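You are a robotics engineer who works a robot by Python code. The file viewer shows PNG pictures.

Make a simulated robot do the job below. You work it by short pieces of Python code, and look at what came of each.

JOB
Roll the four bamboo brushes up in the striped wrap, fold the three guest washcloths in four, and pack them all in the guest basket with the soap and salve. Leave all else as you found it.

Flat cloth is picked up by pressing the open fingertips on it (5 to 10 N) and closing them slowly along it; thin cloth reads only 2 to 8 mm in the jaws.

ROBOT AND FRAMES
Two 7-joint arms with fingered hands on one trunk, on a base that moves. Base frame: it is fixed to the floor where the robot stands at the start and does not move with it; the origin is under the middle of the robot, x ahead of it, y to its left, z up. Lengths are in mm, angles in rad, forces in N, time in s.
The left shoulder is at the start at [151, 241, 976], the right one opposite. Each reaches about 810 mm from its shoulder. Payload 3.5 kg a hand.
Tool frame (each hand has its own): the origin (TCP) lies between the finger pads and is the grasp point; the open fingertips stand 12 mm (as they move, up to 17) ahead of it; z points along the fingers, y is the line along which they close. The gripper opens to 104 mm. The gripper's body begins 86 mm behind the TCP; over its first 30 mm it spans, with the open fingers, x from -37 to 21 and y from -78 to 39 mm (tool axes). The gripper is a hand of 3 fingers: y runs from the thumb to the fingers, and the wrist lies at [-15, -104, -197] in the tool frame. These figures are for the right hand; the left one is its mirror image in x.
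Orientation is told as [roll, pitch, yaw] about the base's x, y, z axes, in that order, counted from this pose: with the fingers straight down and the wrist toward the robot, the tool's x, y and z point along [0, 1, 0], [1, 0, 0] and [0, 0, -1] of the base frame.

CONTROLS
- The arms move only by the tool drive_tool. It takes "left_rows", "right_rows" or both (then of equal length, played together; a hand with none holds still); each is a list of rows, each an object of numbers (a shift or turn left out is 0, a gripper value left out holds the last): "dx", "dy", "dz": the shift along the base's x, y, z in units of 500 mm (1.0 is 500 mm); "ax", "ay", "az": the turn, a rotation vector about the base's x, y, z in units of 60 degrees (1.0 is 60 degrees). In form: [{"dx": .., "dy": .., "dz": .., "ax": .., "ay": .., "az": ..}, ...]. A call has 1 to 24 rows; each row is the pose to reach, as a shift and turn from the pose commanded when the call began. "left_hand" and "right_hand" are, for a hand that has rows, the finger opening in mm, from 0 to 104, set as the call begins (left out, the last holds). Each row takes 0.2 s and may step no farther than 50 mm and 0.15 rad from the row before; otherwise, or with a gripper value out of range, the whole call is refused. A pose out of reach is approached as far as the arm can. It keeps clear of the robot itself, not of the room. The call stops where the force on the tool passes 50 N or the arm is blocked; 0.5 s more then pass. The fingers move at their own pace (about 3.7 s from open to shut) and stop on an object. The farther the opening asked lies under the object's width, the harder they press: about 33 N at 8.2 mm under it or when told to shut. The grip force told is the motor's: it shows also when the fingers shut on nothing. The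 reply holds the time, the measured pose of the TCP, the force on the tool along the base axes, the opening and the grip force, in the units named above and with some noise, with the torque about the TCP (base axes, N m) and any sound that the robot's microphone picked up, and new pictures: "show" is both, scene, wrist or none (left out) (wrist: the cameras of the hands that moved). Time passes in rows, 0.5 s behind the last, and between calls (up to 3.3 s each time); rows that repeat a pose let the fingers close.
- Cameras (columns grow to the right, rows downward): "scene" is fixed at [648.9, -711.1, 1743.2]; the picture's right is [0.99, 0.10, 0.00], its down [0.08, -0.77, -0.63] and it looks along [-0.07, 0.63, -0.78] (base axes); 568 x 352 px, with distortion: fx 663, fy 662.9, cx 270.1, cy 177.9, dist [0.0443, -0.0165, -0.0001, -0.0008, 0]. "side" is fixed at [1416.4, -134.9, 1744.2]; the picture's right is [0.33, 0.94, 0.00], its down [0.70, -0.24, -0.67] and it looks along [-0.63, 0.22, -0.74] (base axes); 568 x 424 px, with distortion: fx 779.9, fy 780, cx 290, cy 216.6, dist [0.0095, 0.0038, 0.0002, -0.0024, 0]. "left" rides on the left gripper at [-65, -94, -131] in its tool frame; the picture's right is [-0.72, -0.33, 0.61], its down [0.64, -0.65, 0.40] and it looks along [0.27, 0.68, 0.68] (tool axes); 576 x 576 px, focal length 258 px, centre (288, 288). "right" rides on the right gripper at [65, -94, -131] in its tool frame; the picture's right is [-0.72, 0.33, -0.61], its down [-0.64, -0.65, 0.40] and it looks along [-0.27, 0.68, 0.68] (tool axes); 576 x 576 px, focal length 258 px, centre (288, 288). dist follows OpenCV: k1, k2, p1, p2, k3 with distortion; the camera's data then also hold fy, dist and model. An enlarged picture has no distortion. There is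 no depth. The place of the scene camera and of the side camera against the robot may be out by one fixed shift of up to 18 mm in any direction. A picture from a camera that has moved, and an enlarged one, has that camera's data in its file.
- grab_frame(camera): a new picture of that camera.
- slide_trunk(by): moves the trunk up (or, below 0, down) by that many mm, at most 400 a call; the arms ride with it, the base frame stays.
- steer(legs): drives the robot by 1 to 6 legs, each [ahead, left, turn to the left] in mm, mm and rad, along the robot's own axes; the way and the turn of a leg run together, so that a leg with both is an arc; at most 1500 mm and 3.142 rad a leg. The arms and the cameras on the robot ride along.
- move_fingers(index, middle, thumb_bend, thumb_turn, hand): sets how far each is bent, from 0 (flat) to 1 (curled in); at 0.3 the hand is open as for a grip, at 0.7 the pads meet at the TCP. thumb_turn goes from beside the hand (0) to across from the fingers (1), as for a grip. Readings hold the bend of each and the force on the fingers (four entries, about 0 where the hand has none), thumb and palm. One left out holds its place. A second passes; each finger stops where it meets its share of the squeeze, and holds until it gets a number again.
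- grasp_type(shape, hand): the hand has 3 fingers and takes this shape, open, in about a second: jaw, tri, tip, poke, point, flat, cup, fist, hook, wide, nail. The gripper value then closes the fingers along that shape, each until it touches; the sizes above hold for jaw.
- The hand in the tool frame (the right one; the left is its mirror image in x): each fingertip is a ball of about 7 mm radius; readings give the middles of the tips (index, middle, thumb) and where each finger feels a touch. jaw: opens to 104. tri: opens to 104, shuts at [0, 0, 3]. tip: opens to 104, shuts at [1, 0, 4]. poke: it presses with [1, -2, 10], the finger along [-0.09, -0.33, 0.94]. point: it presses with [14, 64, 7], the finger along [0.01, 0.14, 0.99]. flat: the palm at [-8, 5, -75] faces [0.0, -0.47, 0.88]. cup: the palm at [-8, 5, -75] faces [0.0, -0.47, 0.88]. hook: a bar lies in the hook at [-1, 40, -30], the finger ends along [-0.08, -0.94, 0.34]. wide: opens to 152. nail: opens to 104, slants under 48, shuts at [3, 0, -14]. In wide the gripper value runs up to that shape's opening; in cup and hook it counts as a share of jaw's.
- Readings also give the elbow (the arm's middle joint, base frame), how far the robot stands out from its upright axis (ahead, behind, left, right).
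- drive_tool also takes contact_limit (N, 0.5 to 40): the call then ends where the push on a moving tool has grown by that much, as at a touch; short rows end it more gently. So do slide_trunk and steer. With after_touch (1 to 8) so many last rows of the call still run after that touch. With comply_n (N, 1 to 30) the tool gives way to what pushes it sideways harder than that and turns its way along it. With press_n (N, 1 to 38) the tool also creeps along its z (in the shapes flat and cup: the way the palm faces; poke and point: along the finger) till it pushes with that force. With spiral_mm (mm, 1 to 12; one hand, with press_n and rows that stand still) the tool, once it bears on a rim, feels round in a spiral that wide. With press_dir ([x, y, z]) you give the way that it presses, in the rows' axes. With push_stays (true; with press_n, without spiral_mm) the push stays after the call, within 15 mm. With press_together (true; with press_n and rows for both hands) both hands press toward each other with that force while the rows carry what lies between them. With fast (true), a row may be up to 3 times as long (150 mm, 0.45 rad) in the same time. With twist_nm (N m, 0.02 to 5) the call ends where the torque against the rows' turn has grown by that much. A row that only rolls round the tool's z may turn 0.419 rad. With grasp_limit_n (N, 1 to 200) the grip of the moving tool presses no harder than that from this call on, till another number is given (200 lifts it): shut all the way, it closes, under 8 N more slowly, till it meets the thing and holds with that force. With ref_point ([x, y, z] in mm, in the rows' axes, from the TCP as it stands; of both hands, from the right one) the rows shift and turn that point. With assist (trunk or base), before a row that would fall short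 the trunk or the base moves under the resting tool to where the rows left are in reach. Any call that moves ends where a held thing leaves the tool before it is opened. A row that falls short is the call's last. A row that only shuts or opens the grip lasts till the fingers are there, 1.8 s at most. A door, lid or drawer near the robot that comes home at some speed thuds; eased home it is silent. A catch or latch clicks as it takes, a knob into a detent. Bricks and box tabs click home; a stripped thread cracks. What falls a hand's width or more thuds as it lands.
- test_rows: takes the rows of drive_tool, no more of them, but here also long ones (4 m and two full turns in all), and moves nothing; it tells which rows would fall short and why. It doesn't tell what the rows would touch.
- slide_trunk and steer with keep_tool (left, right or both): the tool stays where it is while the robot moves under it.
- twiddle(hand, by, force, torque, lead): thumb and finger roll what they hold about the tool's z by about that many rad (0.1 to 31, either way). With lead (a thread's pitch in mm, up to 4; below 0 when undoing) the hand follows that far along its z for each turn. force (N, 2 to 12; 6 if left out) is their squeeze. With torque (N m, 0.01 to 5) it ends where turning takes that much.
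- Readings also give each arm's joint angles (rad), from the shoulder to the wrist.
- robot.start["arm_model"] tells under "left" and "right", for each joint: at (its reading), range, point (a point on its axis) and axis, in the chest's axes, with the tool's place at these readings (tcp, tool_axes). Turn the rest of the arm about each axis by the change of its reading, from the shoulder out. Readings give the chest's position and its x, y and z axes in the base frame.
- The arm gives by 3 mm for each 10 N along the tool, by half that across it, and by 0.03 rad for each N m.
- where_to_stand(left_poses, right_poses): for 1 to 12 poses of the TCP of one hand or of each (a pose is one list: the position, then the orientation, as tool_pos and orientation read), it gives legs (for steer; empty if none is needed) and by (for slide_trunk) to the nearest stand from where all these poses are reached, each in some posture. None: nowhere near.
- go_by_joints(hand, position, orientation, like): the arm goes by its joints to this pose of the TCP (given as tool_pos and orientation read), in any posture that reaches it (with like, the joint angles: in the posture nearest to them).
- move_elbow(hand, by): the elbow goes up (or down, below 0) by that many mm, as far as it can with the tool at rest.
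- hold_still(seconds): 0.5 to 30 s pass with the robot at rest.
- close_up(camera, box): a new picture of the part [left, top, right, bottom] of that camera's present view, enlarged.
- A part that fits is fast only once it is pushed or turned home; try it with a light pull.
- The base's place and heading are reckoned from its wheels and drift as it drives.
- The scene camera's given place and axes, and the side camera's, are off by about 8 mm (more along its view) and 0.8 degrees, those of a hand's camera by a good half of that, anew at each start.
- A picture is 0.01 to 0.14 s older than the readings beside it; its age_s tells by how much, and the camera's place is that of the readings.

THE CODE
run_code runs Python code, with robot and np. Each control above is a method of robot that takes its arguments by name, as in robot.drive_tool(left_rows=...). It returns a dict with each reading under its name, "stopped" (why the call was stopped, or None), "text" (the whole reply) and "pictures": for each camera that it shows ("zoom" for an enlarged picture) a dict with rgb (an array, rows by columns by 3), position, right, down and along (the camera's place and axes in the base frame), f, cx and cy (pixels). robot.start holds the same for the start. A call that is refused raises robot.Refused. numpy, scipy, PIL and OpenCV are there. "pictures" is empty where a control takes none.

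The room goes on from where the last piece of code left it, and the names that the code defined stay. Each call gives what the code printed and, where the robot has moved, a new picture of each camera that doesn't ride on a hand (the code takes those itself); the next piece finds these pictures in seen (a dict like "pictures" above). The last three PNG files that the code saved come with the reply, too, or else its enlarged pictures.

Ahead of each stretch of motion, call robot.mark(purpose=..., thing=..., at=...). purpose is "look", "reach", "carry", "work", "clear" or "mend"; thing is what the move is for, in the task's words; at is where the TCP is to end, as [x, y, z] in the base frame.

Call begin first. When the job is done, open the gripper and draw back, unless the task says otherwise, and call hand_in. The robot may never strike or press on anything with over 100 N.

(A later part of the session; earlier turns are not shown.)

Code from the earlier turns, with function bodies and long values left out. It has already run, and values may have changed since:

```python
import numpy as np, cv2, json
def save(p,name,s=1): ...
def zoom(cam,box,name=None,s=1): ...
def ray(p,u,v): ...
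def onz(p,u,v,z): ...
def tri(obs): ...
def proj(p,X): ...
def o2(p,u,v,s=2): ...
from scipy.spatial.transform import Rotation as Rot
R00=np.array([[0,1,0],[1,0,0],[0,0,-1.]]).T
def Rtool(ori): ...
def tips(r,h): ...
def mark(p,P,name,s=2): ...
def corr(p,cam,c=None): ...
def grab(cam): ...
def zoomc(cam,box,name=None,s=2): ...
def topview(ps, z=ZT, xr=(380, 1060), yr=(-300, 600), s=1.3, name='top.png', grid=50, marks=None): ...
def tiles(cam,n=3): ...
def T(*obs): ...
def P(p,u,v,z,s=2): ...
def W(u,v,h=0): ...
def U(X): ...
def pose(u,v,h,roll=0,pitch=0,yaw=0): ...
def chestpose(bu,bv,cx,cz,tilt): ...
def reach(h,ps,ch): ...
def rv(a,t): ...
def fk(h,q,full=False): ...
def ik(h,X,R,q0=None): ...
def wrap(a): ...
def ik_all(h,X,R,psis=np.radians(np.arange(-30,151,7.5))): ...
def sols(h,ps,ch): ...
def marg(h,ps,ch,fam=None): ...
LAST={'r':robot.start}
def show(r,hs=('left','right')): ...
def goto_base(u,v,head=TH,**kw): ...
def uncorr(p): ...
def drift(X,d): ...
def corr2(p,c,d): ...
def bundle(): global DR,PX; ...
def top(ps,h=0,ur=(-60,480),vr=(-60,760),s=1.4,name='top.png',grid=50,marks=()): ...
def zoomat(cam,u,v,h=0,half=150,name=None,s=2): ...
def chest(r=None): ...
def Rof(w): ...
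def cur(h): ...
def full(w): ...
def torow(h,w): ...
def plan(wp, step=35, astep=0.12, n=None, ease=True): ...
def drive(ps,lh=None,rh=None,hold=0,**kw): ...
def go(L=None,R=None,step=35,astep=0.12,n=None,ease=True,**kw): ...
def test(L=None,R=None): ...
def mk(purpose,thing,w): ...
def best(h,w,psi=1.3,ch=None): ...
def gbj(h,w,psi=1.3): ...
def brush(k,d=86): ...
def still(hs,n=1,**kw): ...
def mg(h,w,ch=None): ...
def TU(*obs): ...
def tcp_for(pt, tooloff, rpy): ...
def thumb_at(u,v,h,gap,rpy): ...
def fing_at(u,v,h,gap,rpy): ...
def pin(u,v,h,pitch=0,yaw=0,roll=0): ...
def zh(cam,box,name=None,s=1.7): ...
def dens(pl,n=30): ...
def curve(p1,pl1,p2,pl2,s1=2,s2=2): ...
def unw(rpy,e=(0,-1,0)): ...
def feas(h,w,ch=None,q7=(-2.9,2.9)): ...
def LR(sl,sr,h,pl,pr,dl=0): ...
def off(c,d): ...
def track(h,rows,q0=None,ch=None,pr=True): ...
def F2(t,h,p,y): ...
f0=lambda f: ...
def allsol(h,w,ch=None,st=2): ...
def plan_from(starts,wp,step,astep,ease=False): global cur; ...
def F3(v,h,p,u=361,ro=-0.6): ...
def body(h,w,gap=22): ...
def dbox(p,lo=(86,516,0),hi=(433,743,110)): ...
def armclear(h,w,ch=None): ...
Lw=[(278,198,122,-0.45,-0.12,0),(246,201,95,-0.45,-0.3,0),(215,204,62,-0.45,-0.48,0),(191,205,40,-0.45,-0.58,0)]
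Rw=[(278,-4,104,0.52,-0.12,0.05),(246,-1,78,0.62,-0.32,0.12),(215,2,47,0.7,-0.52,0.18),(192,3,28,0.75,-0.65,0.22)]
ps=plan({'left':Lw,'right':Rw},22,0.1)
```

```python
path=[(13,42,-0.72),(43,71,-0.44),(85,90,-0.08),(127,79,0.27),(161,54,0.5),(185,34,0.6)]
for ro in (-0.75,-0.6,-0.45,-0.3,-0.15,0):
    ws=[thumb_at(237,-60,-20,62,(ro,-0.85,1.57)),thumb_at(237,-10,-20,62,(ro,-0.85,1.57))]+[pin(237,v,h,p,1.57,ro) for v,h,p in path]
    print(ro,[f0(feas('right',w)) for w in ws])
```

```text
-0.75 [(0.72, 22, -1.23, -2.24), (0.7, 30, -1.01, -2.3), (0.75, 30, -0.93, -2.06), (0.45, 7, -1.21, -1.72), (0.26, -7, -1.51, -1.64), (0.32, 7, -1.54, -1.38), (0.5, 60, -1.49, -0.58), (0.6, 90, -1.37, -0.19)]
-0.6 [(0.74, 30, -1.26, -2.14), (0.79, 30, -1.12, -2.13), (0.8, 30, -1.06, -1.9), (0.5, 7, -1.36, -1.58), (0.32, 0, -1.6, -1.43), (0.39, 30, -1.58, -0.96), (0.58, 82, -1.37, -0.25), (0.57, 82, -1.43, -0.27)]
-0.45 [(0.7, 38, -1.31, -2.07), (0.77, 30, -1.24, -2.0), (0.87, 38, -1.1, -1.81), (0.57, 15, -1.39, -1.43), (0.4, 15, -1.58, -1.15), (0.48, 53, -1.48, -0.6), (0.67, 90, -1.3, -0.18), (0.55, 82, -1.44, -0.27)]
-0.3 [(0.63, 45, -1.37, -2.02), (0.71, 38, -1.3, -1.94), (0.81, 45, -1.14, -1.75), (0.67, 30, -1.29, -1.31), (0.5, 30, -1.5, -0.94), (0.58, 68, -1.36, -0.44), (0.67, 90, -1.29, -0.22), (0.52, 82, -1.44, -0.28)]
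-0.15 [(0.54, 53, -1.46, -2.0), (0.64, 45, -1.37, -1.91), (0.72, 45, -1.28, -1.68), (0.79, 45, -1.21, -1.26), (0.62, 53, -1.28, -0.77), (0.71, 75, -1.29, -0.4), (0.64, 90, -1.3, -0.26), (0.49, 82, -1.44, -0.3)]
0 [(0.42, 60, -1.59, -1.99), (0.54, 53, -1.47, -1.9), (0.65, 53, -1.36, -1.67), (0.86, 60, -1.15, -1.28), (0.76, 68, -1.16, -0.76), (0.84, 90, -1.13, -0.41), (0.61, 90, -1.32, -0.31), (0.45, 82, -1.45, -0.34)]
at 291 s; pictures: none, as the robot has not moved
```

```python
def feas2(h,w,ch):
    w=full(w); ps=[float(a) for a in W(*w[:3])]+[float(a) for a in Rot.from_matrix(Rof(w)@R00.T).as_euler('xyz')]
    ss=[s for s in sols(h,ps,ch) if s[1][1]<1.6]
    if not ss: return -1
    return round(float(max(s[2] for s in ss)),2)
o=(-0.3,-0.85,1.57)
PS={'scO':('right',thumb_at(105,-10,-20,62,o)),'scT':('right',thumb_at(237,-10,-20,62,o)),'scP':('right',thumb_at(361,-10,-20,62,o)),
    'pl1':('right',(355,632,25,-0.2,-0.05,1.57)),'pl1a':('right',(355,700,110,-0.2,-0.3,1.57)),'pl2':('right',(225,632,25,0,-0.05,1.57)),
    'rollR':('right',(87,376,14,0,0.2,0)),'rollRp':('right',(290,580,35,0,0.3,1.57)),
    'rollL':('left',(87,376,14,0,0.2,0)),'rollLp':('left',(290,690,35,0,0.3,-1.57)),
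    'tinR':('right',(37,588,15,0,0,1.57)),'soapR':('right',(40,680,15,0,0,1.57)),'tinL':('left',(37,588,15,0,0,-1.57)),
    'puPL':('left',(361,130,14,0,-0.2,-0.8)),'puPR':('right',(361,200,14,0,0,0.3)),'puOR':('right',(105,150,14,0,0.2,0.3))}
print(list(PS))
for dz in (0,70):
  for bv in (187,300,380,450,520):
    ch=chestpose(-234,bv,65,1143+dz,.185)
    print(dz,bv,{k:feas2(h,w,ch) for k,(h,w) in PS.items()})
```

```text
['scO', 'scT', 'scP', 'pl1', 'pl1a', 'pl2', 'rollR', 'rollRp', 'rollL', 'rollLp', 'tinR', 'soapR', 'tinL', 'puPL', 'puPR', 'puOR']
0 187 {'scO': 0.79, 'scT': 1.01, 'scP': -1, 'pl1': -1, 'pl1a': -1, 'pl2': -1, 'rollR': 0.03, 'rollRp': -1, 'rollL': 0.03, 'rollLp': 0.67, 'tinR': -1, 'soapR': -1, 'tinL': 0.59, 'puPL': 0.62, 'puPR': 0.59, 'puOR': 0.29}
0 300 {'scO': 0.79, 'scT': 0.64, 'scP': -1, 'pl1': -1, 'pl1a': -1, 'pl2': -1, 'rollR': 0.34, 'rollRp': -1, 'rollL': 0.18, 'rollLp': 0.84, 'tinR': -1, 'soapR': -1, 'tinL': 0.3, 'puPL': 0.22, 'puPR': 0.91, 'puOR': 0.12}
0 380 {'scO': 0.5, 'scT': -1, 'scP': -1, 'pl1': -1, 'pl1a': -1, 'pl2': -1, 'rollR': 0.36, 'rollRp': -1, 'rollL': 0.38, 'rollLp': 0.84, 'tinR': 0.28, 'soapR': -1, 'tinL': 0.18, 'puPL': -1, 'puPR': 0.96, 'puOR': 0.09}
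0 450 {'scO': 0.15, 'scT': -1, 'scP': -1, 'pl1': -1, 'pl1a': -1, 'pl2': 0.29, 'rollR': 0.19, 'rollRp': 0.01, 'rollL': 0.34, 'rollLp': 0.87, 'tinR': 0.51, 'soapR': 0.21, 'tinL': 0.14, 'puPL': -1, 'puPR': 0.97, 'puOR': 0.15}
0 520 {'scO': -1, 'scT': -1, 'scP': -1, 'pl1': 0.3, 'pl1a': 0.27, 'pl2': 0.54, 'rollR': 0.07, 'rollRp': 0.36, 'rollL': 0.18, 'rollLp': 0.89, 'tinR': 0.42, 'soapR': 0.44, 'tinL': 0.17, 'puPL': -1, 'puPR': 1.05, 'puOR': 0.28}
70 187 {'scO': 1.02, 'scT': 0.82, 'scP': -1, 'pl1': -1, 'pl1a': -1, 'pl2': -1, 'rollR': 0.03, 'rollRp': -1, 'rollL': 0.23, 'rollLp': -1, 'tinR': -1, 'soapR': -1, 'tinL': 0.77, 'puPL': 0.52, 'puPR': 0.51, 'puOR': 0.47}
70 300 {'scO': 0.66, 'scT': -1, 'scP': -1, 'pl1': -1, 'pl1a': -1, 'pl2': -1, 'rollR': 0.38, 'rollRp': -1, 'rollL': 0.37, 'rollLp': 0.92, 'tinR': -1, 'soapR': -1, 'tinL': 0.49, 'puPL': -1, 'puPR': 0.83, 'puOR': 0.31}
70 380 {'scO': 0.3, 'scT': -1, 'scP': -1, 'pl1': -1, 'pl1a': -1, 'pl2': -1, 'rollR': 0.49, 'rollRp': -1, 'rollL': 0.49, 'rollLp': 0.92, 'tinR': 0.28, 'soapR': -1, 'tinL': 0.38, 'puPL': -1, 'puPR': 1.02, 'puOR': 0.29}
70 450 {'scO': -1, 'scT': -1, 'scP': -1, 'pl1': -1, 'pl1a': -1, 'pl2': 0.2, 'rollR': 0.37, 'rollRp': -1, 'rollL': 0.38, 'rollLp': 0.97, 'tinR': 0.51, 'soapR': 0.2, 'tinL': 0.34, 'puPL': -1, 'puPR': 1.15, 'puOR': 0.34}
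70 520 {'scO': -1, 'scT': -1, 'scP': -1, 'pl1': -1, 'pl1a': 0.09, 'pl2': 0.47, 'rollR': 0.27, 'rollRp': 0.27, 'rollL': 0.2, 'rollLp': 0.95, 'tinR': 0.6, 'soapR': 0.44, 'tinL': 0.37, 'puPL': -1, 'puPR': 1.23, 'puOR': 0.45}
at 291 s; pictures: none, as the robot has not moved
```

```python
o=(-0.3,-0.85,1.57)
pre=thumb_at(237,-72,-20,66,o); print(pre.round(1))
Lw=[(184,238,54,-0.45,-0.55,0),(200,285,95,-0.4,-0.42,-0.15),(235,335,125,-0.3,-0.3,-0.35)]
Rw=[(184,-28,32,0.74,-0.66,0.23),(200,-68,34,0.3,-0.85,0.85),pre]
ps=plan({'left':Lw,'right':Rw},30,0.12); print(len(ps['left']))
for h in ps:
    print(h); _=track(h,ps[h])
test(L=ps['left'],R=ps['right'])
```

```text
[236.2 -46.9  12.5  -0.3  -0.8   1.6]
11
left
(90, np.float64(0.32), np.float64(0.08), array([ 1.1 ,  0.63, -1.99,  2.2 , -0.68, -1.38,  2.17]))
(90, np.float64(0.25), np.float64(0.08), array([ 1.1 ,  0.71, -1.96,  2.26, -0.67, -1.34,  2.14]))
(90, np.float64(0.21), np.float64(0.07), array([ 1.1 ,  0.79, -1.91,  2.31, -0.62, -1.27,  2.1 ]))
(90, np.float64(0.17), np.float64(0.09), array([ 1.1 ,  0.86, -1.85,  2.35, -0.55, -1.18,  2.05]))
(90, np.float64(0.14), np.float64(0.1), array([ 1.11,  0.93, -1.78,  2.38, -0.45, -1.08,  1.98]))
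(90, np.float64(0.12), np.float64(0.12), array([ 1.12,  0.99, -1.71,  2.39, -0.33, -0.98,  1.9 ]))
(90, np.float64(0.12), np.float64(0.13), array([ 1.13,  1.05, -1.64,  2.4 , -0.2 , -0.89,  1.8 ]))
(90, np.float64(0.13), np.float64(0.15), array([ 1.15,  1.1 , -1.58,  2.39, -0.05, -0.81,  1.69]))
(90, np.float64(0.15), np.float64(0.15), array([ 1.18,  1.14, -1.54,  2.36,  0.1 , -0.73,  1.57]))
(90, np.float64(0.18), np.float64(0.15), array([ 1.22,  1.16, -1.52,  2.33,  0.25, -0.68,  1.44]))
(90, np.float64(0.21), np.float64(0.14), array([ 1.26,  1.18, -1.5 ,  2.3 ,  0.39, -0.64,  1.32]))
right
(82, np.float64(0.71), np.float64(0.06), array([ 0.02,  1.03, -0.58,  1.8 ,  0.19,  0.45,  1.08]))
(82, np.float64(0.73), np.float64(0.1), array([-0.03,  1.03, -0.5 ,  1.78,  0.09,  0.49,  1.17]))
(82, np.float64(0.78), np.float64(0.1), array([-0.03,  1.03, -0.46,  1.74, -0.01,  0.57,  1.23]))
(82, np.float64(0.86), np.float64(0.12), array([ 0.03,  1.04, -0.47,  1.66, -0.1 ,  0.69,  1.24]))
(82, np.float64(0.95), np.float64(0.13), array([ 0.12,  1.04, -0.53,  1.56, -0.16,  0.82,  1.2 ]))
(82, np.float64(1.03), np.float64(0.1), array([ 0.23,  1.04, -0.6 ,  1.48, -0.2 ,  0.92,  1.16]))
(82, np.float64(1.04), np.float64(0.09), array([ 0.32,  1.03, -0.67,  1.44, -0.24,  0.97,  1.13]))
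(82, np.float64(0.98), np.float64(0.1), array([ 0.42,  1.02, -0.75,  1.38, -0.27,  1.03,  1.06]))
(82, np.float64(0.92), np.float64(0.09), array([ 0.52,  0.99, -0.84,  1.3 , -0.28,  1.08,  0.98]))
(82, np.float64(0.87), np.float64(0.09), array([ 0.6 ,  0.94, -0.91,  1.22, -0.28,  1.14,  0.89]))
(82, np.float64(0.81), np.float64(0.09), array([ 0.66,  0.9 , -0.98,  1.14, -0.28,  1.2 ,  0.81]))
every row is in reach
left fingertips at the last pose, as now bent (base frame): [[717.0, 156.0, 868.0], [725.0, 168.0, 862.0], [713.0, 163.0, 863.0]]
right fingertips at the last pose, as now bent (base frame): [[854.0, -189.0, 757.0], [872.0, -189.0, 757.0], [863.0, -196.0, 749.0]]
at 291 s; pictures: scene, side
```

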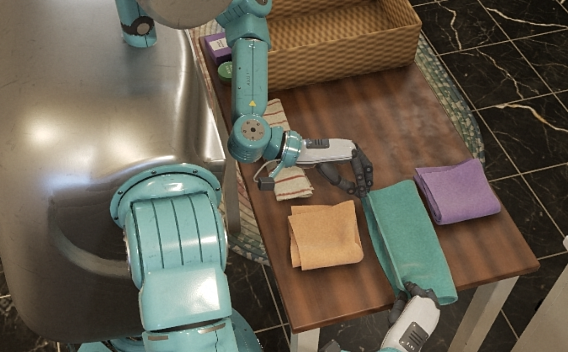

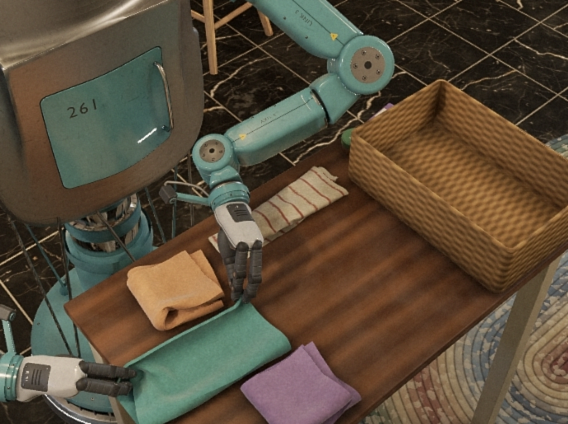

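```python
mk('clear','teal guest washcloth (first fold)',cur('right'))
r=still(['left','right'],3,left_hand=22,right_hand=22)
mk('reach','teal guest washcloth (end for the second fold)',pre)
r=go(L=Lw,R=Rw,step=30,astep=0.12,lh=70,rh=66)
zp=zoomat('side',230,90,20,230,'zp.png')
zq=zoomat('scene',230,90,20,230,'zq.png')
r_=grab('right'); save(r_,'r.png',1.6)
```

```text
t 293.0 stopped: None 
  left uvh [191.4 206.3  40.6] rpy [-0.45 -0.58  0.  ] F [-0.8  3.3 -0.5] gap 22.4 grip 0.0 q [ 1.09  0.56 -1.99  2.13 -0.68 -1.4   2.17] elb [ 60. 565. 218.]
  right uvh [192.7   3.1  28.7] rpy [ 0.76 -0.65  0.21] F [-0.2 -1.1 -1.8] gap 23.0 grip 0.0 q [ 0.06  0.98 -0.61  1.81  0.18  0.4   1.07] elb [-149. -294.  210.]
t 295.8 stopped: None 
  left uvh [235.5 334.8 124.2] rpy [-0.3  -0.3  -0.35] F [-1.4  2.2  0.1] gap 71.0 grip 0.1 q [ 1.81  1.11 -2.14  2.3   0.12 -0.56  1.75] elb [ 11. 688. 387.]
  right uvh [235.6 -46.7  12.1] rpy [-0.3  -0.85  1.58] F [-0.2 -1.2 -1.6] gap 64.6 grip 0.1 q [ 0.58  0.85 -0.81  1.14 -0.41  1.23  0.88] elb [ -49. -267.  204.]
   ["left joints allow a turn about the tool's z of: [5.585, -1.92]", "right joints allow a turn about the tool's z of: [4.363, -3.84]"]
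at 296 s; pictures: scene, side, zp.png, zq.png, r.png
```

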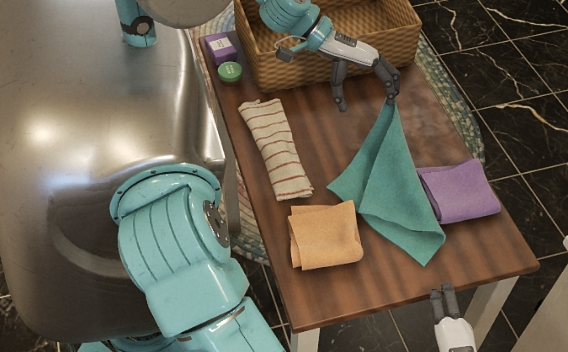

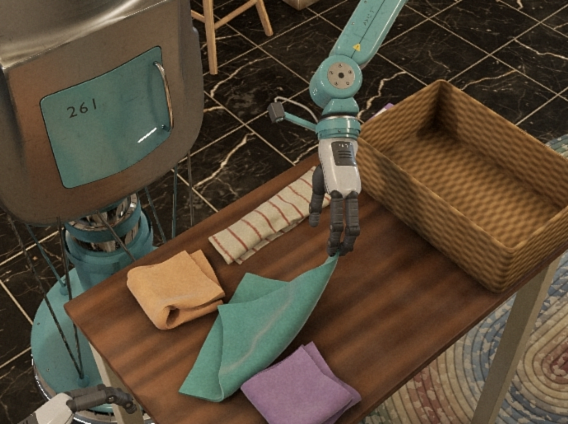

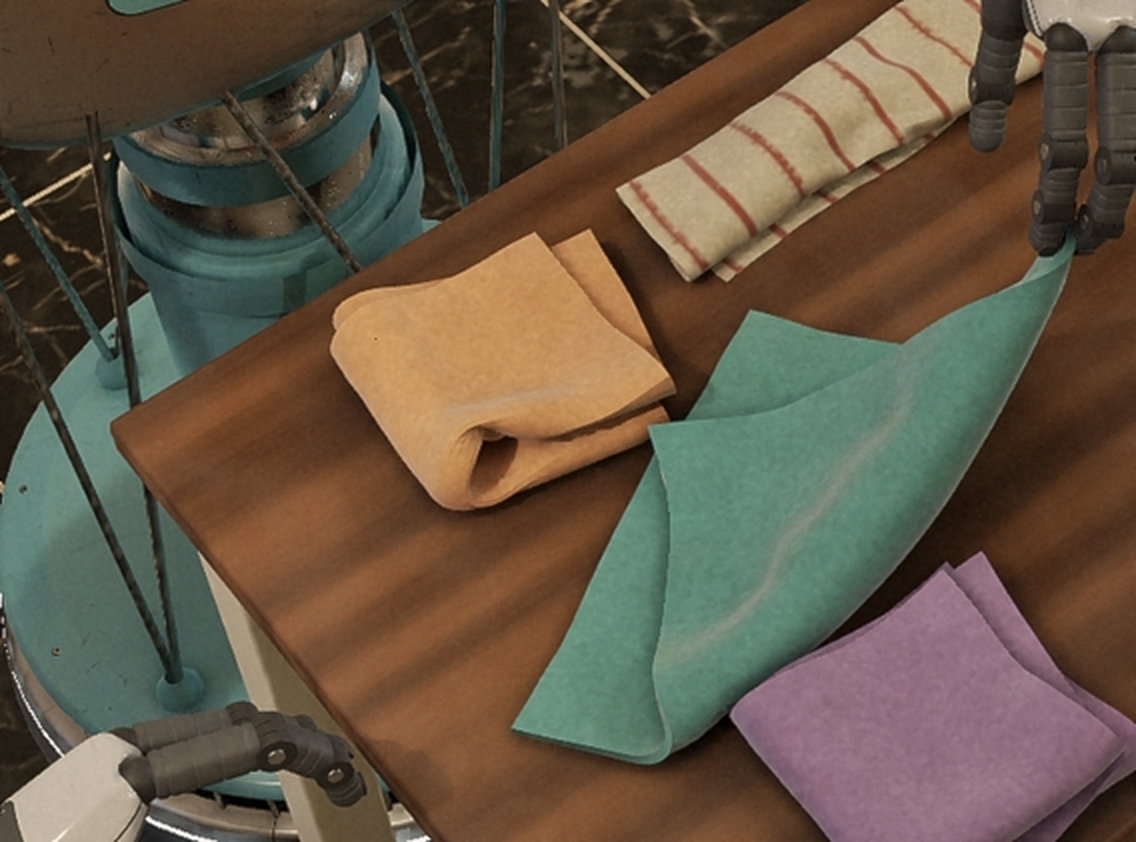

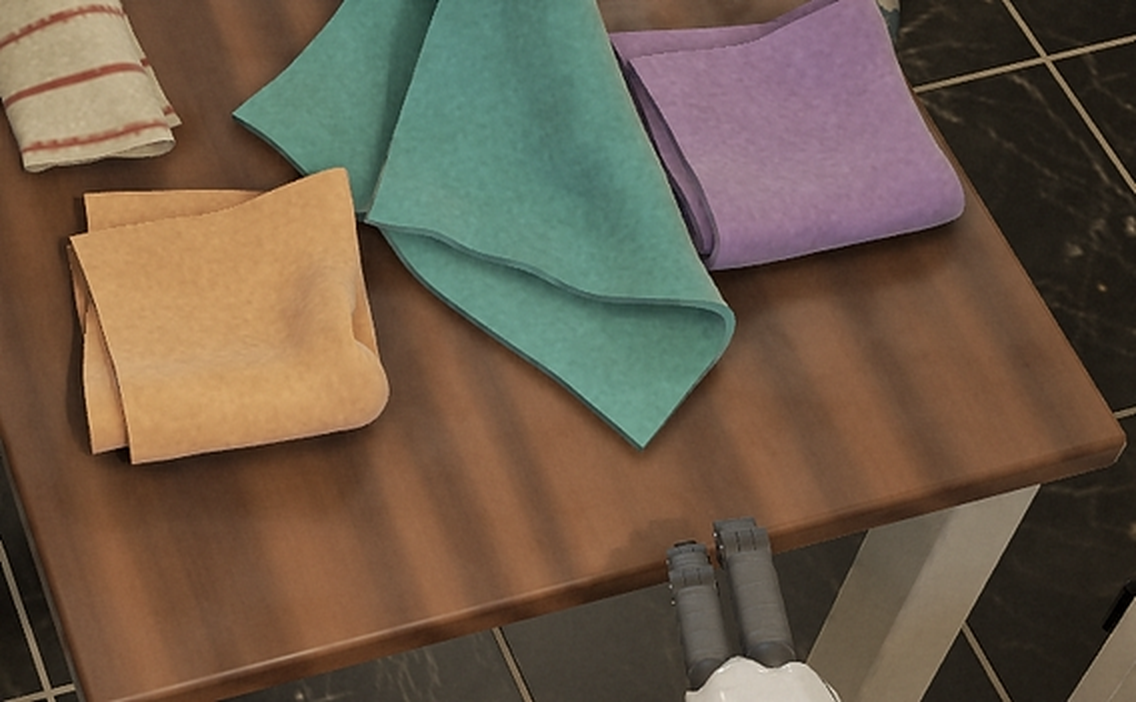

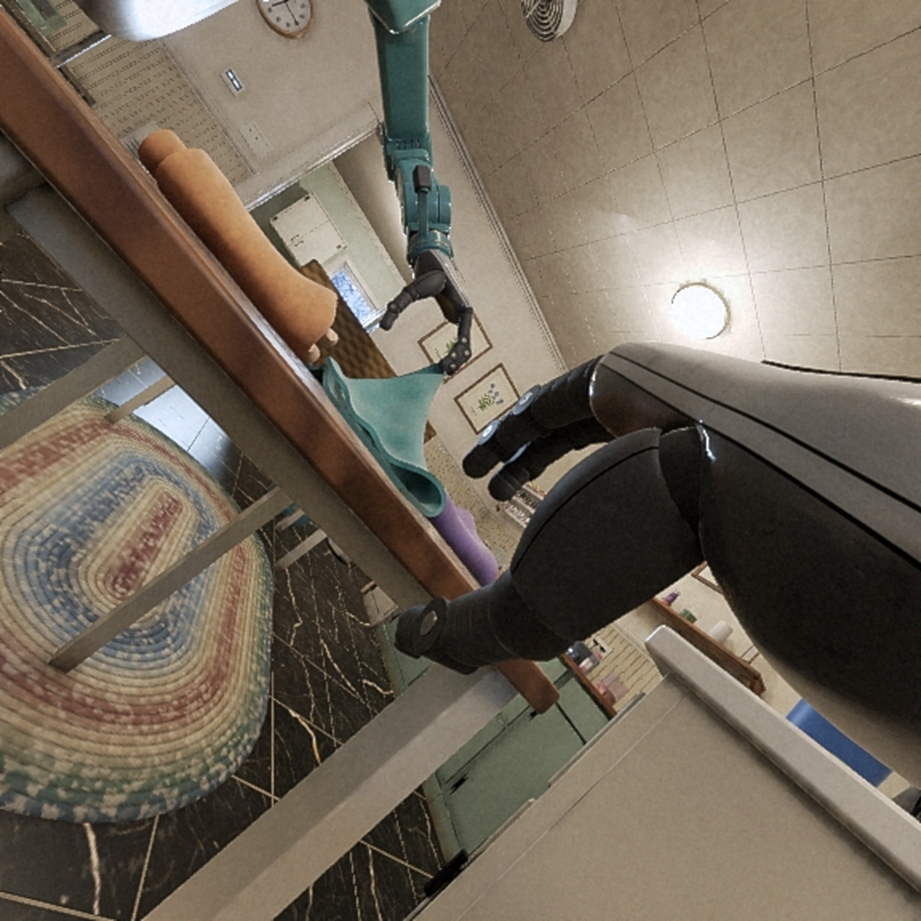

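```python
print(LAST['r']['text'])
a3=zoomat('side',265,325,130,60,'a3.png')
a1=zoomat('scene',265,325,130,70,'a1.png')
l_=grab('left'); save(l_,'l.png',1.6)
```

```text
clock: 295.8
left_tool_pos: [720.1, 161.6, 869.2]
left_orientation: [-0.304, -0.3, 0.021]
left_wrist_force: [-2.1, 1.5, 0.1]
left_ft_torque: [-0.16, -0.18, -0.03]
left_finger_gap: 71.0
left_finger_force: 0.1
left_shape: jaw
left_bend: [0.43, 0.43, 0.43, 0.99]
left_finger forces: [0.0, 0.1, 0.0, 0.0, 0.1, 0.1]
left_fingertips: [[-6.5, 42.0, 3.9], [10.9, 41.7, 3.8], [0.2, -43.6, 3.3]]
left_joint angles: [1.813, 1.114, -2.145, 2.295, 0.119, -0.564, 1.752]
left_elbow: [382.0, 409.0, 1132.0]
right_tool_pos: [859.4, -193.5, 757.1]
right_orientation: [-0.302, -0.846, 1.949]
right_wrist_force: [0.3, -1.2, -1.6]
right_ft_torque: [0.25, 0.11, 0.01]
right_finger_gap: 64.6
right_finger_force: 0.1
right_shape: jaw
right_bend: [0.45, 0.45, 0.46, 0.99]
right_finger forces: [0.0, 0.0, 0.0, 0.1, 0.0, 0.0]
right_fingertips: [[6.2, 40.6, 4.7], [-11.4, 39.6, 4.3], [0.2, -40.4, 2.9]]
right_joint angles: [0.583, 0.853, -0.806, 1.14, -0.414, 1.227, 0.876]
right_elbow: [675.0, -502.0, 949.0]
left joints allow a turn about the tool's z of: [5.585, -1.92]
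right joints allow a turn about the tool's z of: [4.363, -3.84]
trunk travel left (down, up): [-236.0, 518.0]
robot x, y, heading: [336.7, -147.6, 0.366]
stands out: [530.0, 240.0, 570.0, 530.0]
chest position: [399.0, -121.5, 1142.2]
chest axes: [[0.9171, 0.3536, -0.1842], [-0.3598, 0.933, 0.0002], [0.172, 0.0661, 0.9829]]
at 296 s; pictures: a3.png, a1.png, l.png
```

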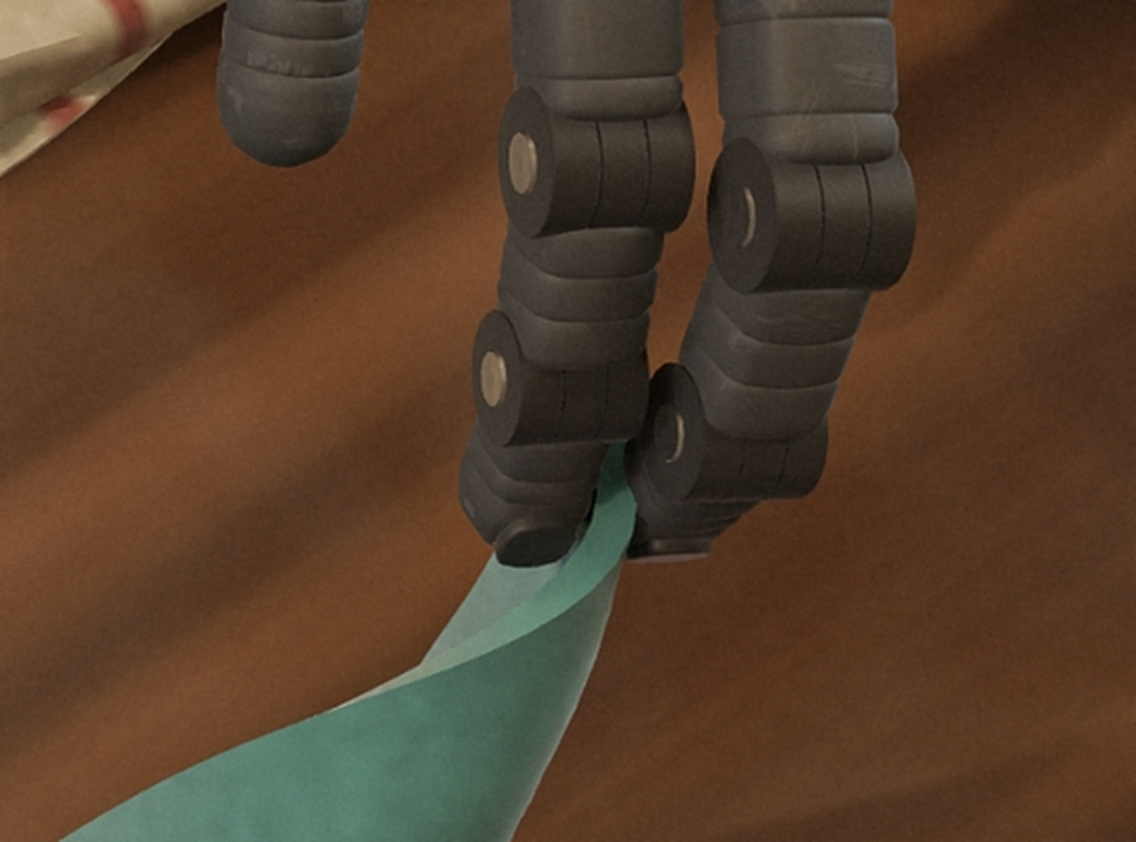

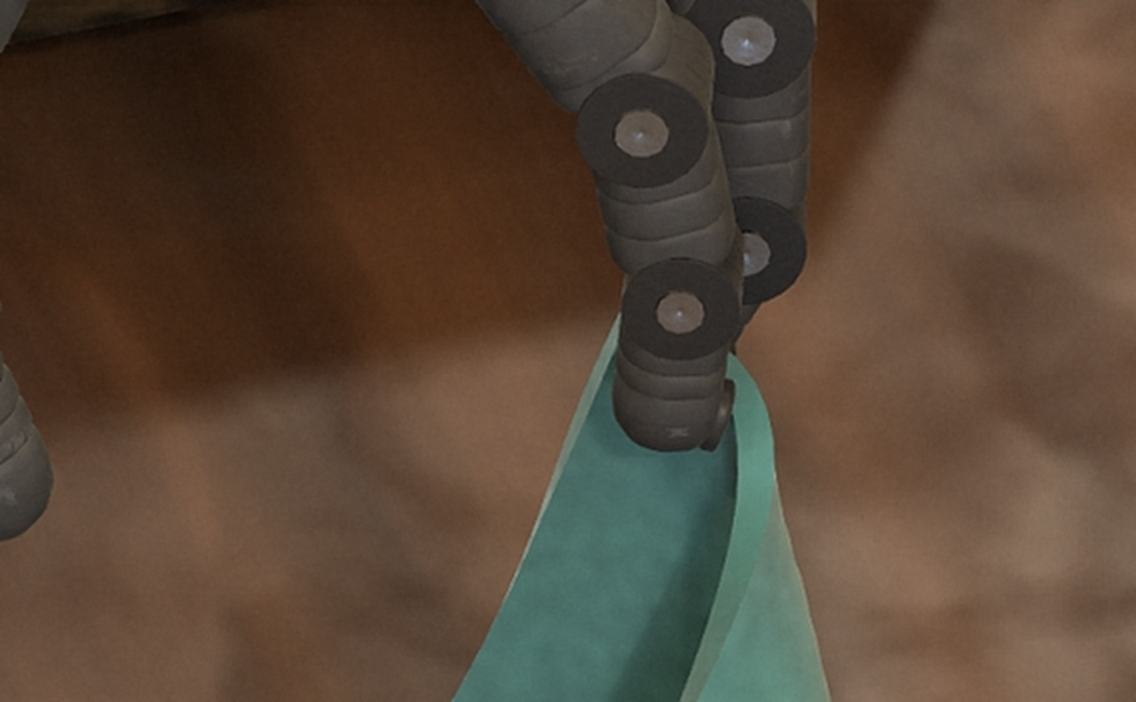

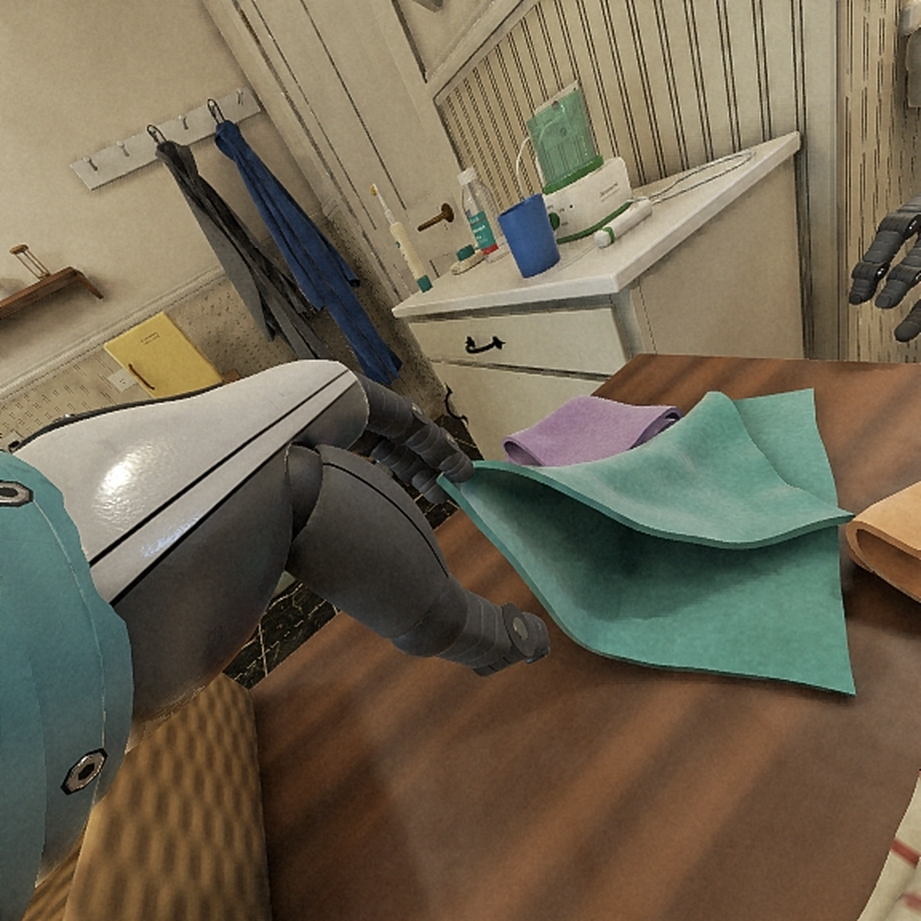

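```python
print('B',TU((zq,368,220,2),(zp,651,426,2),(l_,853,516,1.6)))
print('C',TU((zq,234,114,2),(zp,751,311,2),(l_,855,694,1.6)))
print('D',TU((zq,643,446,2),(zp,513,728,2),(l_,812,389,1.6)))
for w in [(225,215,325,-0.45,0.3,-0.4),(225,215,325,-0.45,0.1,-0.4),(225,215,325,-0.45,0,-0.6),(225,215,325,-0.45,-0.15,-0.4),(200,197,268,-0.45,0.2,0),(200,197,268,-0.45,0,0)]:
    print(w,feas2('left',w,chest()),f0(feas('left',w)))
for w in [(225,120,110,1.4,0,0),(225,120,110,1.3,0,0.3),(225,120,110,1.3,0,-0.3),(200,-5,250,0.45,0.2,0),(200,-5,250,0.45,0,0)]:
    print(w,feas2('right',w,chest()),f0(feas('right',w)))
```

```text
B (array([173.3, 175.5,  21.2]), [0.9, 1.2, 1.5])
C (array([141.2, 255.2,   5.1]), [0.4, 0.9, 1.0])
D (array([246.5,  50.7,   4.7]), [0.4, 1.7, 2.0])
(225, 215, 325, -0.45, 0.3, -0.4) 0.68 (0.68, 90, -1.27, 1.09)
(225, 215, 325, -0.45, 0.1, -0.4) 0.5 (0.5, 68, -1.47, 1.13)
(225, 215, 325, -0.45, 0, -0.6) 0.52 (0.52, 60, -1.44, 0.85)
(225, 215, 325, -0.45, -0.15, -0.4) 0.3 (0.3, 45, -1.64, 0.99)
(200, 197, 268, -0.45, 0.2, 0) 0.31 (0.31, 75, -1.61, 1.74)
(200, 197, 268, -0.45, 0, 0) 0.17 (0.17, 60, -1.83, 1.6)
(225, 120, 110, 1.4, 0, 0) 0.59 (0.59, 15, -0.84, 0.32)
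(225, 120, 110, 1.3, 0, 0.3) 0.75 (0.75, 30, -0.98, 0.22)
(225, 120, 110, 1.3, 0, -0.3) 0.37 (0.37, 0, -0.74, 0.57)
(200, -5, 250, 0.45, 0.2, 0) 0.21 (0.21, 45, -1.76, 1.14)
(200, -5, 250, 0.45, 0, 0) 0.06 (0.06, 30, -1.85, 0.96)
at 296 s; pictures: none, as the robot has not moved
```

```python
print([ (j['range']) for j in robot.start['arm_model']['right']['joints']] if isinstance(robot.start['arm_model']['right'],dict) and 'joints' in robot.start['arm_model']['right'] else robot.start['arm_model']['right'])
Lw=[(255,300,185,-0.38,-0.1,-0.38),(243,245,265,-0.43,0.12,-0.42),(232,205,318,-0.45,0.28,-0.45)]
Rw=[(233,-52,50,0.1,-0.95,1.15),(230,-35,88,0.85,-0.6,0.4),(228,-5,108,1.25,0,0.12)]
ps=plan({'left':Lw,'right':Rw},20,0.12); print(len(ps['left']))
_=track('left',ps['left']); print('R'); t=track('right',ps['right'])
test(L=ps['left'],R=ps['right'])
p2=plan_from({'right':ps['right'][-1]},{'right':[(228,105,108,1.25,0,0.12),(220,50,190,0.8,0.2,0.05),(205,-2,250,0.45,0.35,0),(310,-5,112,0.45,0,0)]},30,0.14)
_=track('right',p2['right'],q0=t[-1][3])
```

```text
{'at': [0.31451, 2.10085, 0.40509, 2.3548, -1.5324, 1.03271, -2.08061], 'range': [[-1.15192, 2.96706], [-0.40143, 2.56563], [-2.56563, 2.56563], [0.03491, 2.51327], [-2.86234, 2.86234], [-2.00713, 2.00713], [-3.00197, 3.00197]], 'point': [[20.0, -173.5, 0.0], [20.0, -240.5, 0.0], [5.9, -318.6, 43.5], [-5.1, -495.0, 162.4], [65.7, -441.7, 192.6], [189.6, -299.6, 209.8], [236.6, -299.6, 181.2]], 'axis': [[0.0, -1.0, 0.0], [-0.9509, 0.0, -0.3094], [-0.1564, -0.8628, 0.4807], [-0.6201, 0.4646, 0.6321], [0.6548, 0.7503, 0.0908], [-0.4557, 0.4877, -0.7446], [0.8534, 0.0015, -0.5213]], 'slides': [False, False, False, False, False, False, False], 'tcp': [359.3, -284.2, 64.8], 'tool_axes': [[-0.0014, 1.0, 0.0005], [0.9299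, 0.0011, 0.3679], [0.3679, 0.001, -0.9299]]}
17
(105, np.float64(0.24), np.float64(0.19), array([ 1.86,  1.09, -2.12,  2.27,  0.31, -0.54,  1.65]))
(105, np.float64(0.27), np.float64(0.2), array([ 1.91,  1.06, -2.11,  2.25,  0.51, -0.53,  1.54]))
(105, np.float64(0.3), np.float64(0.21), array([ 1.96,  1.02, -2.08,  2.22,  0.72, -0.53,  1.43]))
(105, np.float64(0.33), np.float64(0.2), array([ 2.  ,  0.98, -2.06,  2.18,  0.92, -0.54,  1.31]))
(105, np.float64(0.36), np.float64(0.17), array([ 2.04,  0.95, -2.03,  2.16,  1.09, -0.57,  1.23]))
(105, np.float64(0.38), np.float64(0.15), array([ 2.07,  0.91, -1.99,  2.13,  1.24, -0.61,  1.16]))
(105, np.float64(0.41), np.float64(0.13), array([ 2.09,  0.87, -1.96,  2.1 ,  1.37, -0.66,  1.11]))
(105, np.float64(0.44), np.float64(0.11), array([ 2.11,  0.83, -1.92,  2.07,  1.48, -0.71,  1.07]))
(105, np.float64(0.48), np.float64(0.09), array([ 2.13,  0.79, -1.88,  2.04,  1.58, -0.76,  1.04]))
(105, np.float64(0.51), np.float64(0.08), array([ 2.14,  0.76, -1.85,  2.  ,  1.65, -0.81,  1.02]))
(105, np.float64(0.55), np.float64(0.06), array([ 2.15,  0.72, -1.82,  1.97,  1.71, -0.86,  1.  ]))
(105, np.float64(0.58), np.float64(0.05), array([ 2.15,  0.69, -1.79,  1.93,  1.77, -0.9 ,  0.99]))
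(105, np.float64(0.62), np.float64(0.04), array([ 2.16,  0.66, -1.77,  1.9 ,  1.81, -0.93,  0.98]))
(105, np.float64(0.65), np.float64(0.04), array([ 2.16,  0.64, -1.75,  1.87,  1.85, -0.97,  0.97]))
(105, np.float64(0.67), np.float64(0.03), array([ 2.17,  0.61, -1.73,  1.84,  1.88, -1.  ,  0.97]))
(105, np.float64(0.7), np.float64(0.03), array([ 2.17,  0.59, -1.72,  1.82,  1.9 , -1.02,  0.97]))
(105, np.float64(0.72), np.float64(0.02), array([ 2.17,  0.58, -1.71,  1.8 ,  1.92, -1.04,  0.96]))
R
(75, np.float64(0.78), np.float64(0.05), array([ 0.57,  0.86, -0.79,  1.15, -0.38,  1.22,  0.92]))
(75, np.float64(0.8), np.float64(0.05), array([ 0.55,  0.88, -0.77,  1.18, -0.35,  1.21,  0.97]))
(75, np.float64(0.82), np.float64(0.06), array([ 0.52,  0.89, -0.74,  1.21, -0.33,  1.19,  1.03]))
(75, np.float64(0.85), np.float64(0.06), array([ 0.5 ,  0.91, -0.72,  1.25, -0.31,  1.16,  1.09]))
(75, np.float64(0.89), np.float64(0.07), array([ 0.47,  0.93, -0.69,  1.3 , -0.3 ,  1.11,  1.16]))
(75, np.float64(0.97), np.float64(0.11), array([ 0.43,  0.95, -0.66,  1.37, -0.3 ,  1.04,  1.27]))
(75, np.float64(1.06), np.float64(0.14), array([ 0.39,  0.98, -0.62,  1.45, -0.32,  0.95,  1.41]))
(75, np.float64(0.99), np.float64(0.16), array([ 0.36,  1.  , -0.59,  1.52, -0.34,  0.86,  1.57]))
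(75, np.float64(0.93), np.float64(0.16), array([ 0.33,  1.01, -0.56,  1.58, -0.36,  0.78,  1.73]))
(75, np.float64(0.9), np.float64(0.15), array([ 0.32,  1.02, -0.55,  1.62, -0.38,  0.73,  1.88]))
(75, np.float64(0.87), np.float64(0.14), array([ 0.31,  1.03, -0.55,  1.64, -0.4 ,  0.7 ,  2.01]))
(75, np.float64(0.84), np.float64(0.14), array([ 0.31,  1.03, -0.55,  1.67, -0.43,  0.66,  2.15]))
(75, np.float64(0.71), np.float64(0.14), array([ 0.3 ,  1.04, -0.55,  1.7 , -0.46,  0.62,  2.29]))
(75, np.float64(0.56), np.float64(0.15), array([ 0.3 ,  1.04, -0.55,  1.73, -0.5 ,  0.58,  2.44]))
(75, np.float64(0.41), np.float64(0.15), array([ 0.3 ,  1.05, -0.55,  1.75, -0.56,  0.55,  2.6 ]))
(75, np.float64(0.25), np.float64(0.16), array([ 0.32,  1.05, -0.56,  1.77, -0.62,  0.54,  2.75]))
(75, np.float64(0.1), np.float64(0.15), array([ 0.34,  1.06, -0.58,  1.78, -0.7 ,  0.53,  2.91]))
every row is in reach
left fingertips at the last pose, as now bent (base frame): [[803.0, 29.0, 1051.0], [802.0, 44.0, 1044.0], [722.0, 41.0, 1073.0]]
right fingertips at the last pose, as now bent (base frame): [[870.0, -134.0, 857.0], [872.0, -139.0, 841.0], [800.0, -174.0, 852.0]]
(75, np.float64(0.02), np.float64(0.14), array([ 0.43,  1.03, -0.72,  1.84, -0.77,  0.41,  2.98]))
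(82, np.float64(0.24), np.float64(0.34), array([ 0.68,  1.06, -1.06,  1.88, -0.48,  0.24,  2.76]))
(82, np.float64(0.23), np.float64(0.09), array([ 0.75,  1.02, -1.15,  1.9 , -0.49,  0.16,  2.77]))
(82, np.float64(0.22), np.float64(0.05), array([ 0.79,  1.  , -1.2 ,  1.91, -0.5 ,  0.12,  2.78]))
(82, np.float64(0.15), np.float64(0.07), array([ 0.8 ,  1.  , -1.21,  1.92, -0.57,  0.11,  2.85]))
(98, np.float64(0.52), np.float64(2.0), array([ 1.26,  1.07, -1.72,  1.99,  1.43,  0.1 ,  1.01]))
(90, np.float64(0.42), np.float64(0.37), array([ 1.15,  1.14, -1.45,  2.1 ,  1.06, -0.2 ,  1.39]))
(90, np.float64(0.33), np.float64(0.22), array([ 1.33,  1.19, -1.49,  2.18,  1.15, -0.42,  1.41]))
(90, np.float64(0.29), np.float64(0.2), array([ 1.53,  1.21, -1.56,  2.22,  1.27, -0.61,  1.38]))
(90, np.float64(0.29), np.float64(0.19), array([ 1.72,  1.21, -1.62,  2.23,  1.41, -0.78,  1.34]))
(90, np.float64(0.3), np.float64(0.19), array([ 1.91,  1.19, -1.68,  2.21,  1.54, -0.97,  1.29]))
(90, np.float64(0.34), np.float64(0.13), array([ 2.02,  1.17, -1.7 ,  2.18,  1.63, -1.1 ,  1.24]))
(90, np.float64(0.34), np.float64(0.03), array([ 2.04,  1.17, -1.71,  2.17,  1.65, -1.13,  1.23]))
(90, np.float64(0.35), np.float64(0.02), array([ 2.02,  1.17, -1.7 ,  2.16,  1.63, -1.12,  1.22]))
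(90, np.float64(0.36), np.float64(0.04), array([ 1.99,  1.16, -1.69,  2.15,  1.59, -1.1 ,  1.22]))
(90, np.float64(0.38), np.float64(0.07), array([ 1.92,  1.16, -1.67,  2.14,  1.53, -1.06,  1.21]))
(90, np.float64(0.4), np.float64(0.09), array([ 1.83,  1.15, -1.64,  2.11,  1.43, -1.01,  1.21]))
(90, np.float64(0.43), np.float64(0.13), array([ 1.72,  1.13, -1.61,  2.08,  1.3 , -0.93,  1.21]))
(90, np.float64(0.48), np.float64(0.17), array([ 1.58,  1.1 , -1.57,  2.03,  1.13, -0.83,  1.23]))
(90, np.float64(0.57), np.float64(0.22), array([ 1.43,  1.06, -1.54,  1.95,  0.92, -0.71,  1.27]))
at 296 s; pictures: scene, side
```

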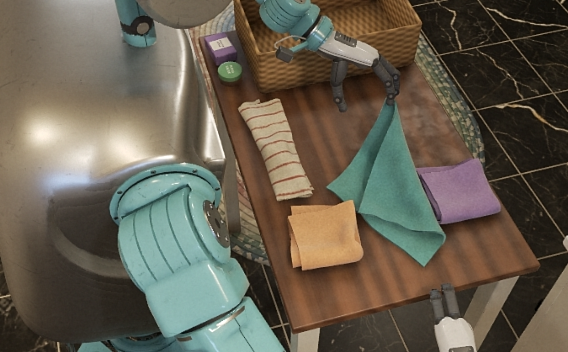

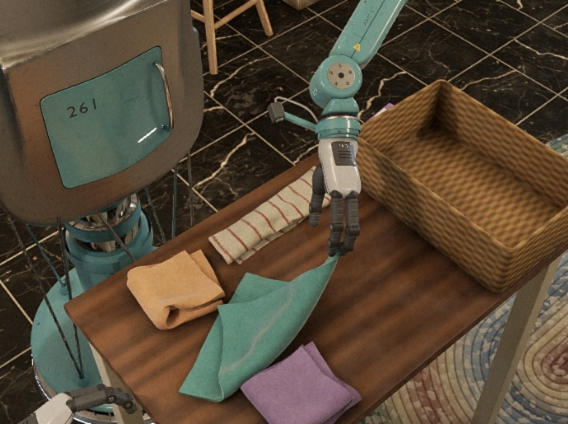

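```python
mk('mend','teal guest washcloth (lift by its caught corner)',Lw[-1])
r=go(L=Lw,step=17,astep=0.1,lh=0,grasp_limit_n=20)
zp=zoomat('side',230,170,150,260,'zp.png')
zq=zoomat('scene',230,170,150,300,'zq.png')
r_=grab('right'); save(r_,'r.png',1.6)
```

```text
t 299.8 stopped: None 
  left uvh [232.  204.9 318.6] rpy [-0.44  0.28 -0.44] F [-1.4  0.5  1. ] gap 0.0 grip 18.0 q [ 2.31  0.55 -1.88  1.79  2.04 -0.94  0.91] elb [ 92. 560. 528.]
   ["left joints allow a turn about the tool's z of: [2.269, -2.094]"]
at 301 s; pictures: scene, side, zp.png, zq.png, r.png
```

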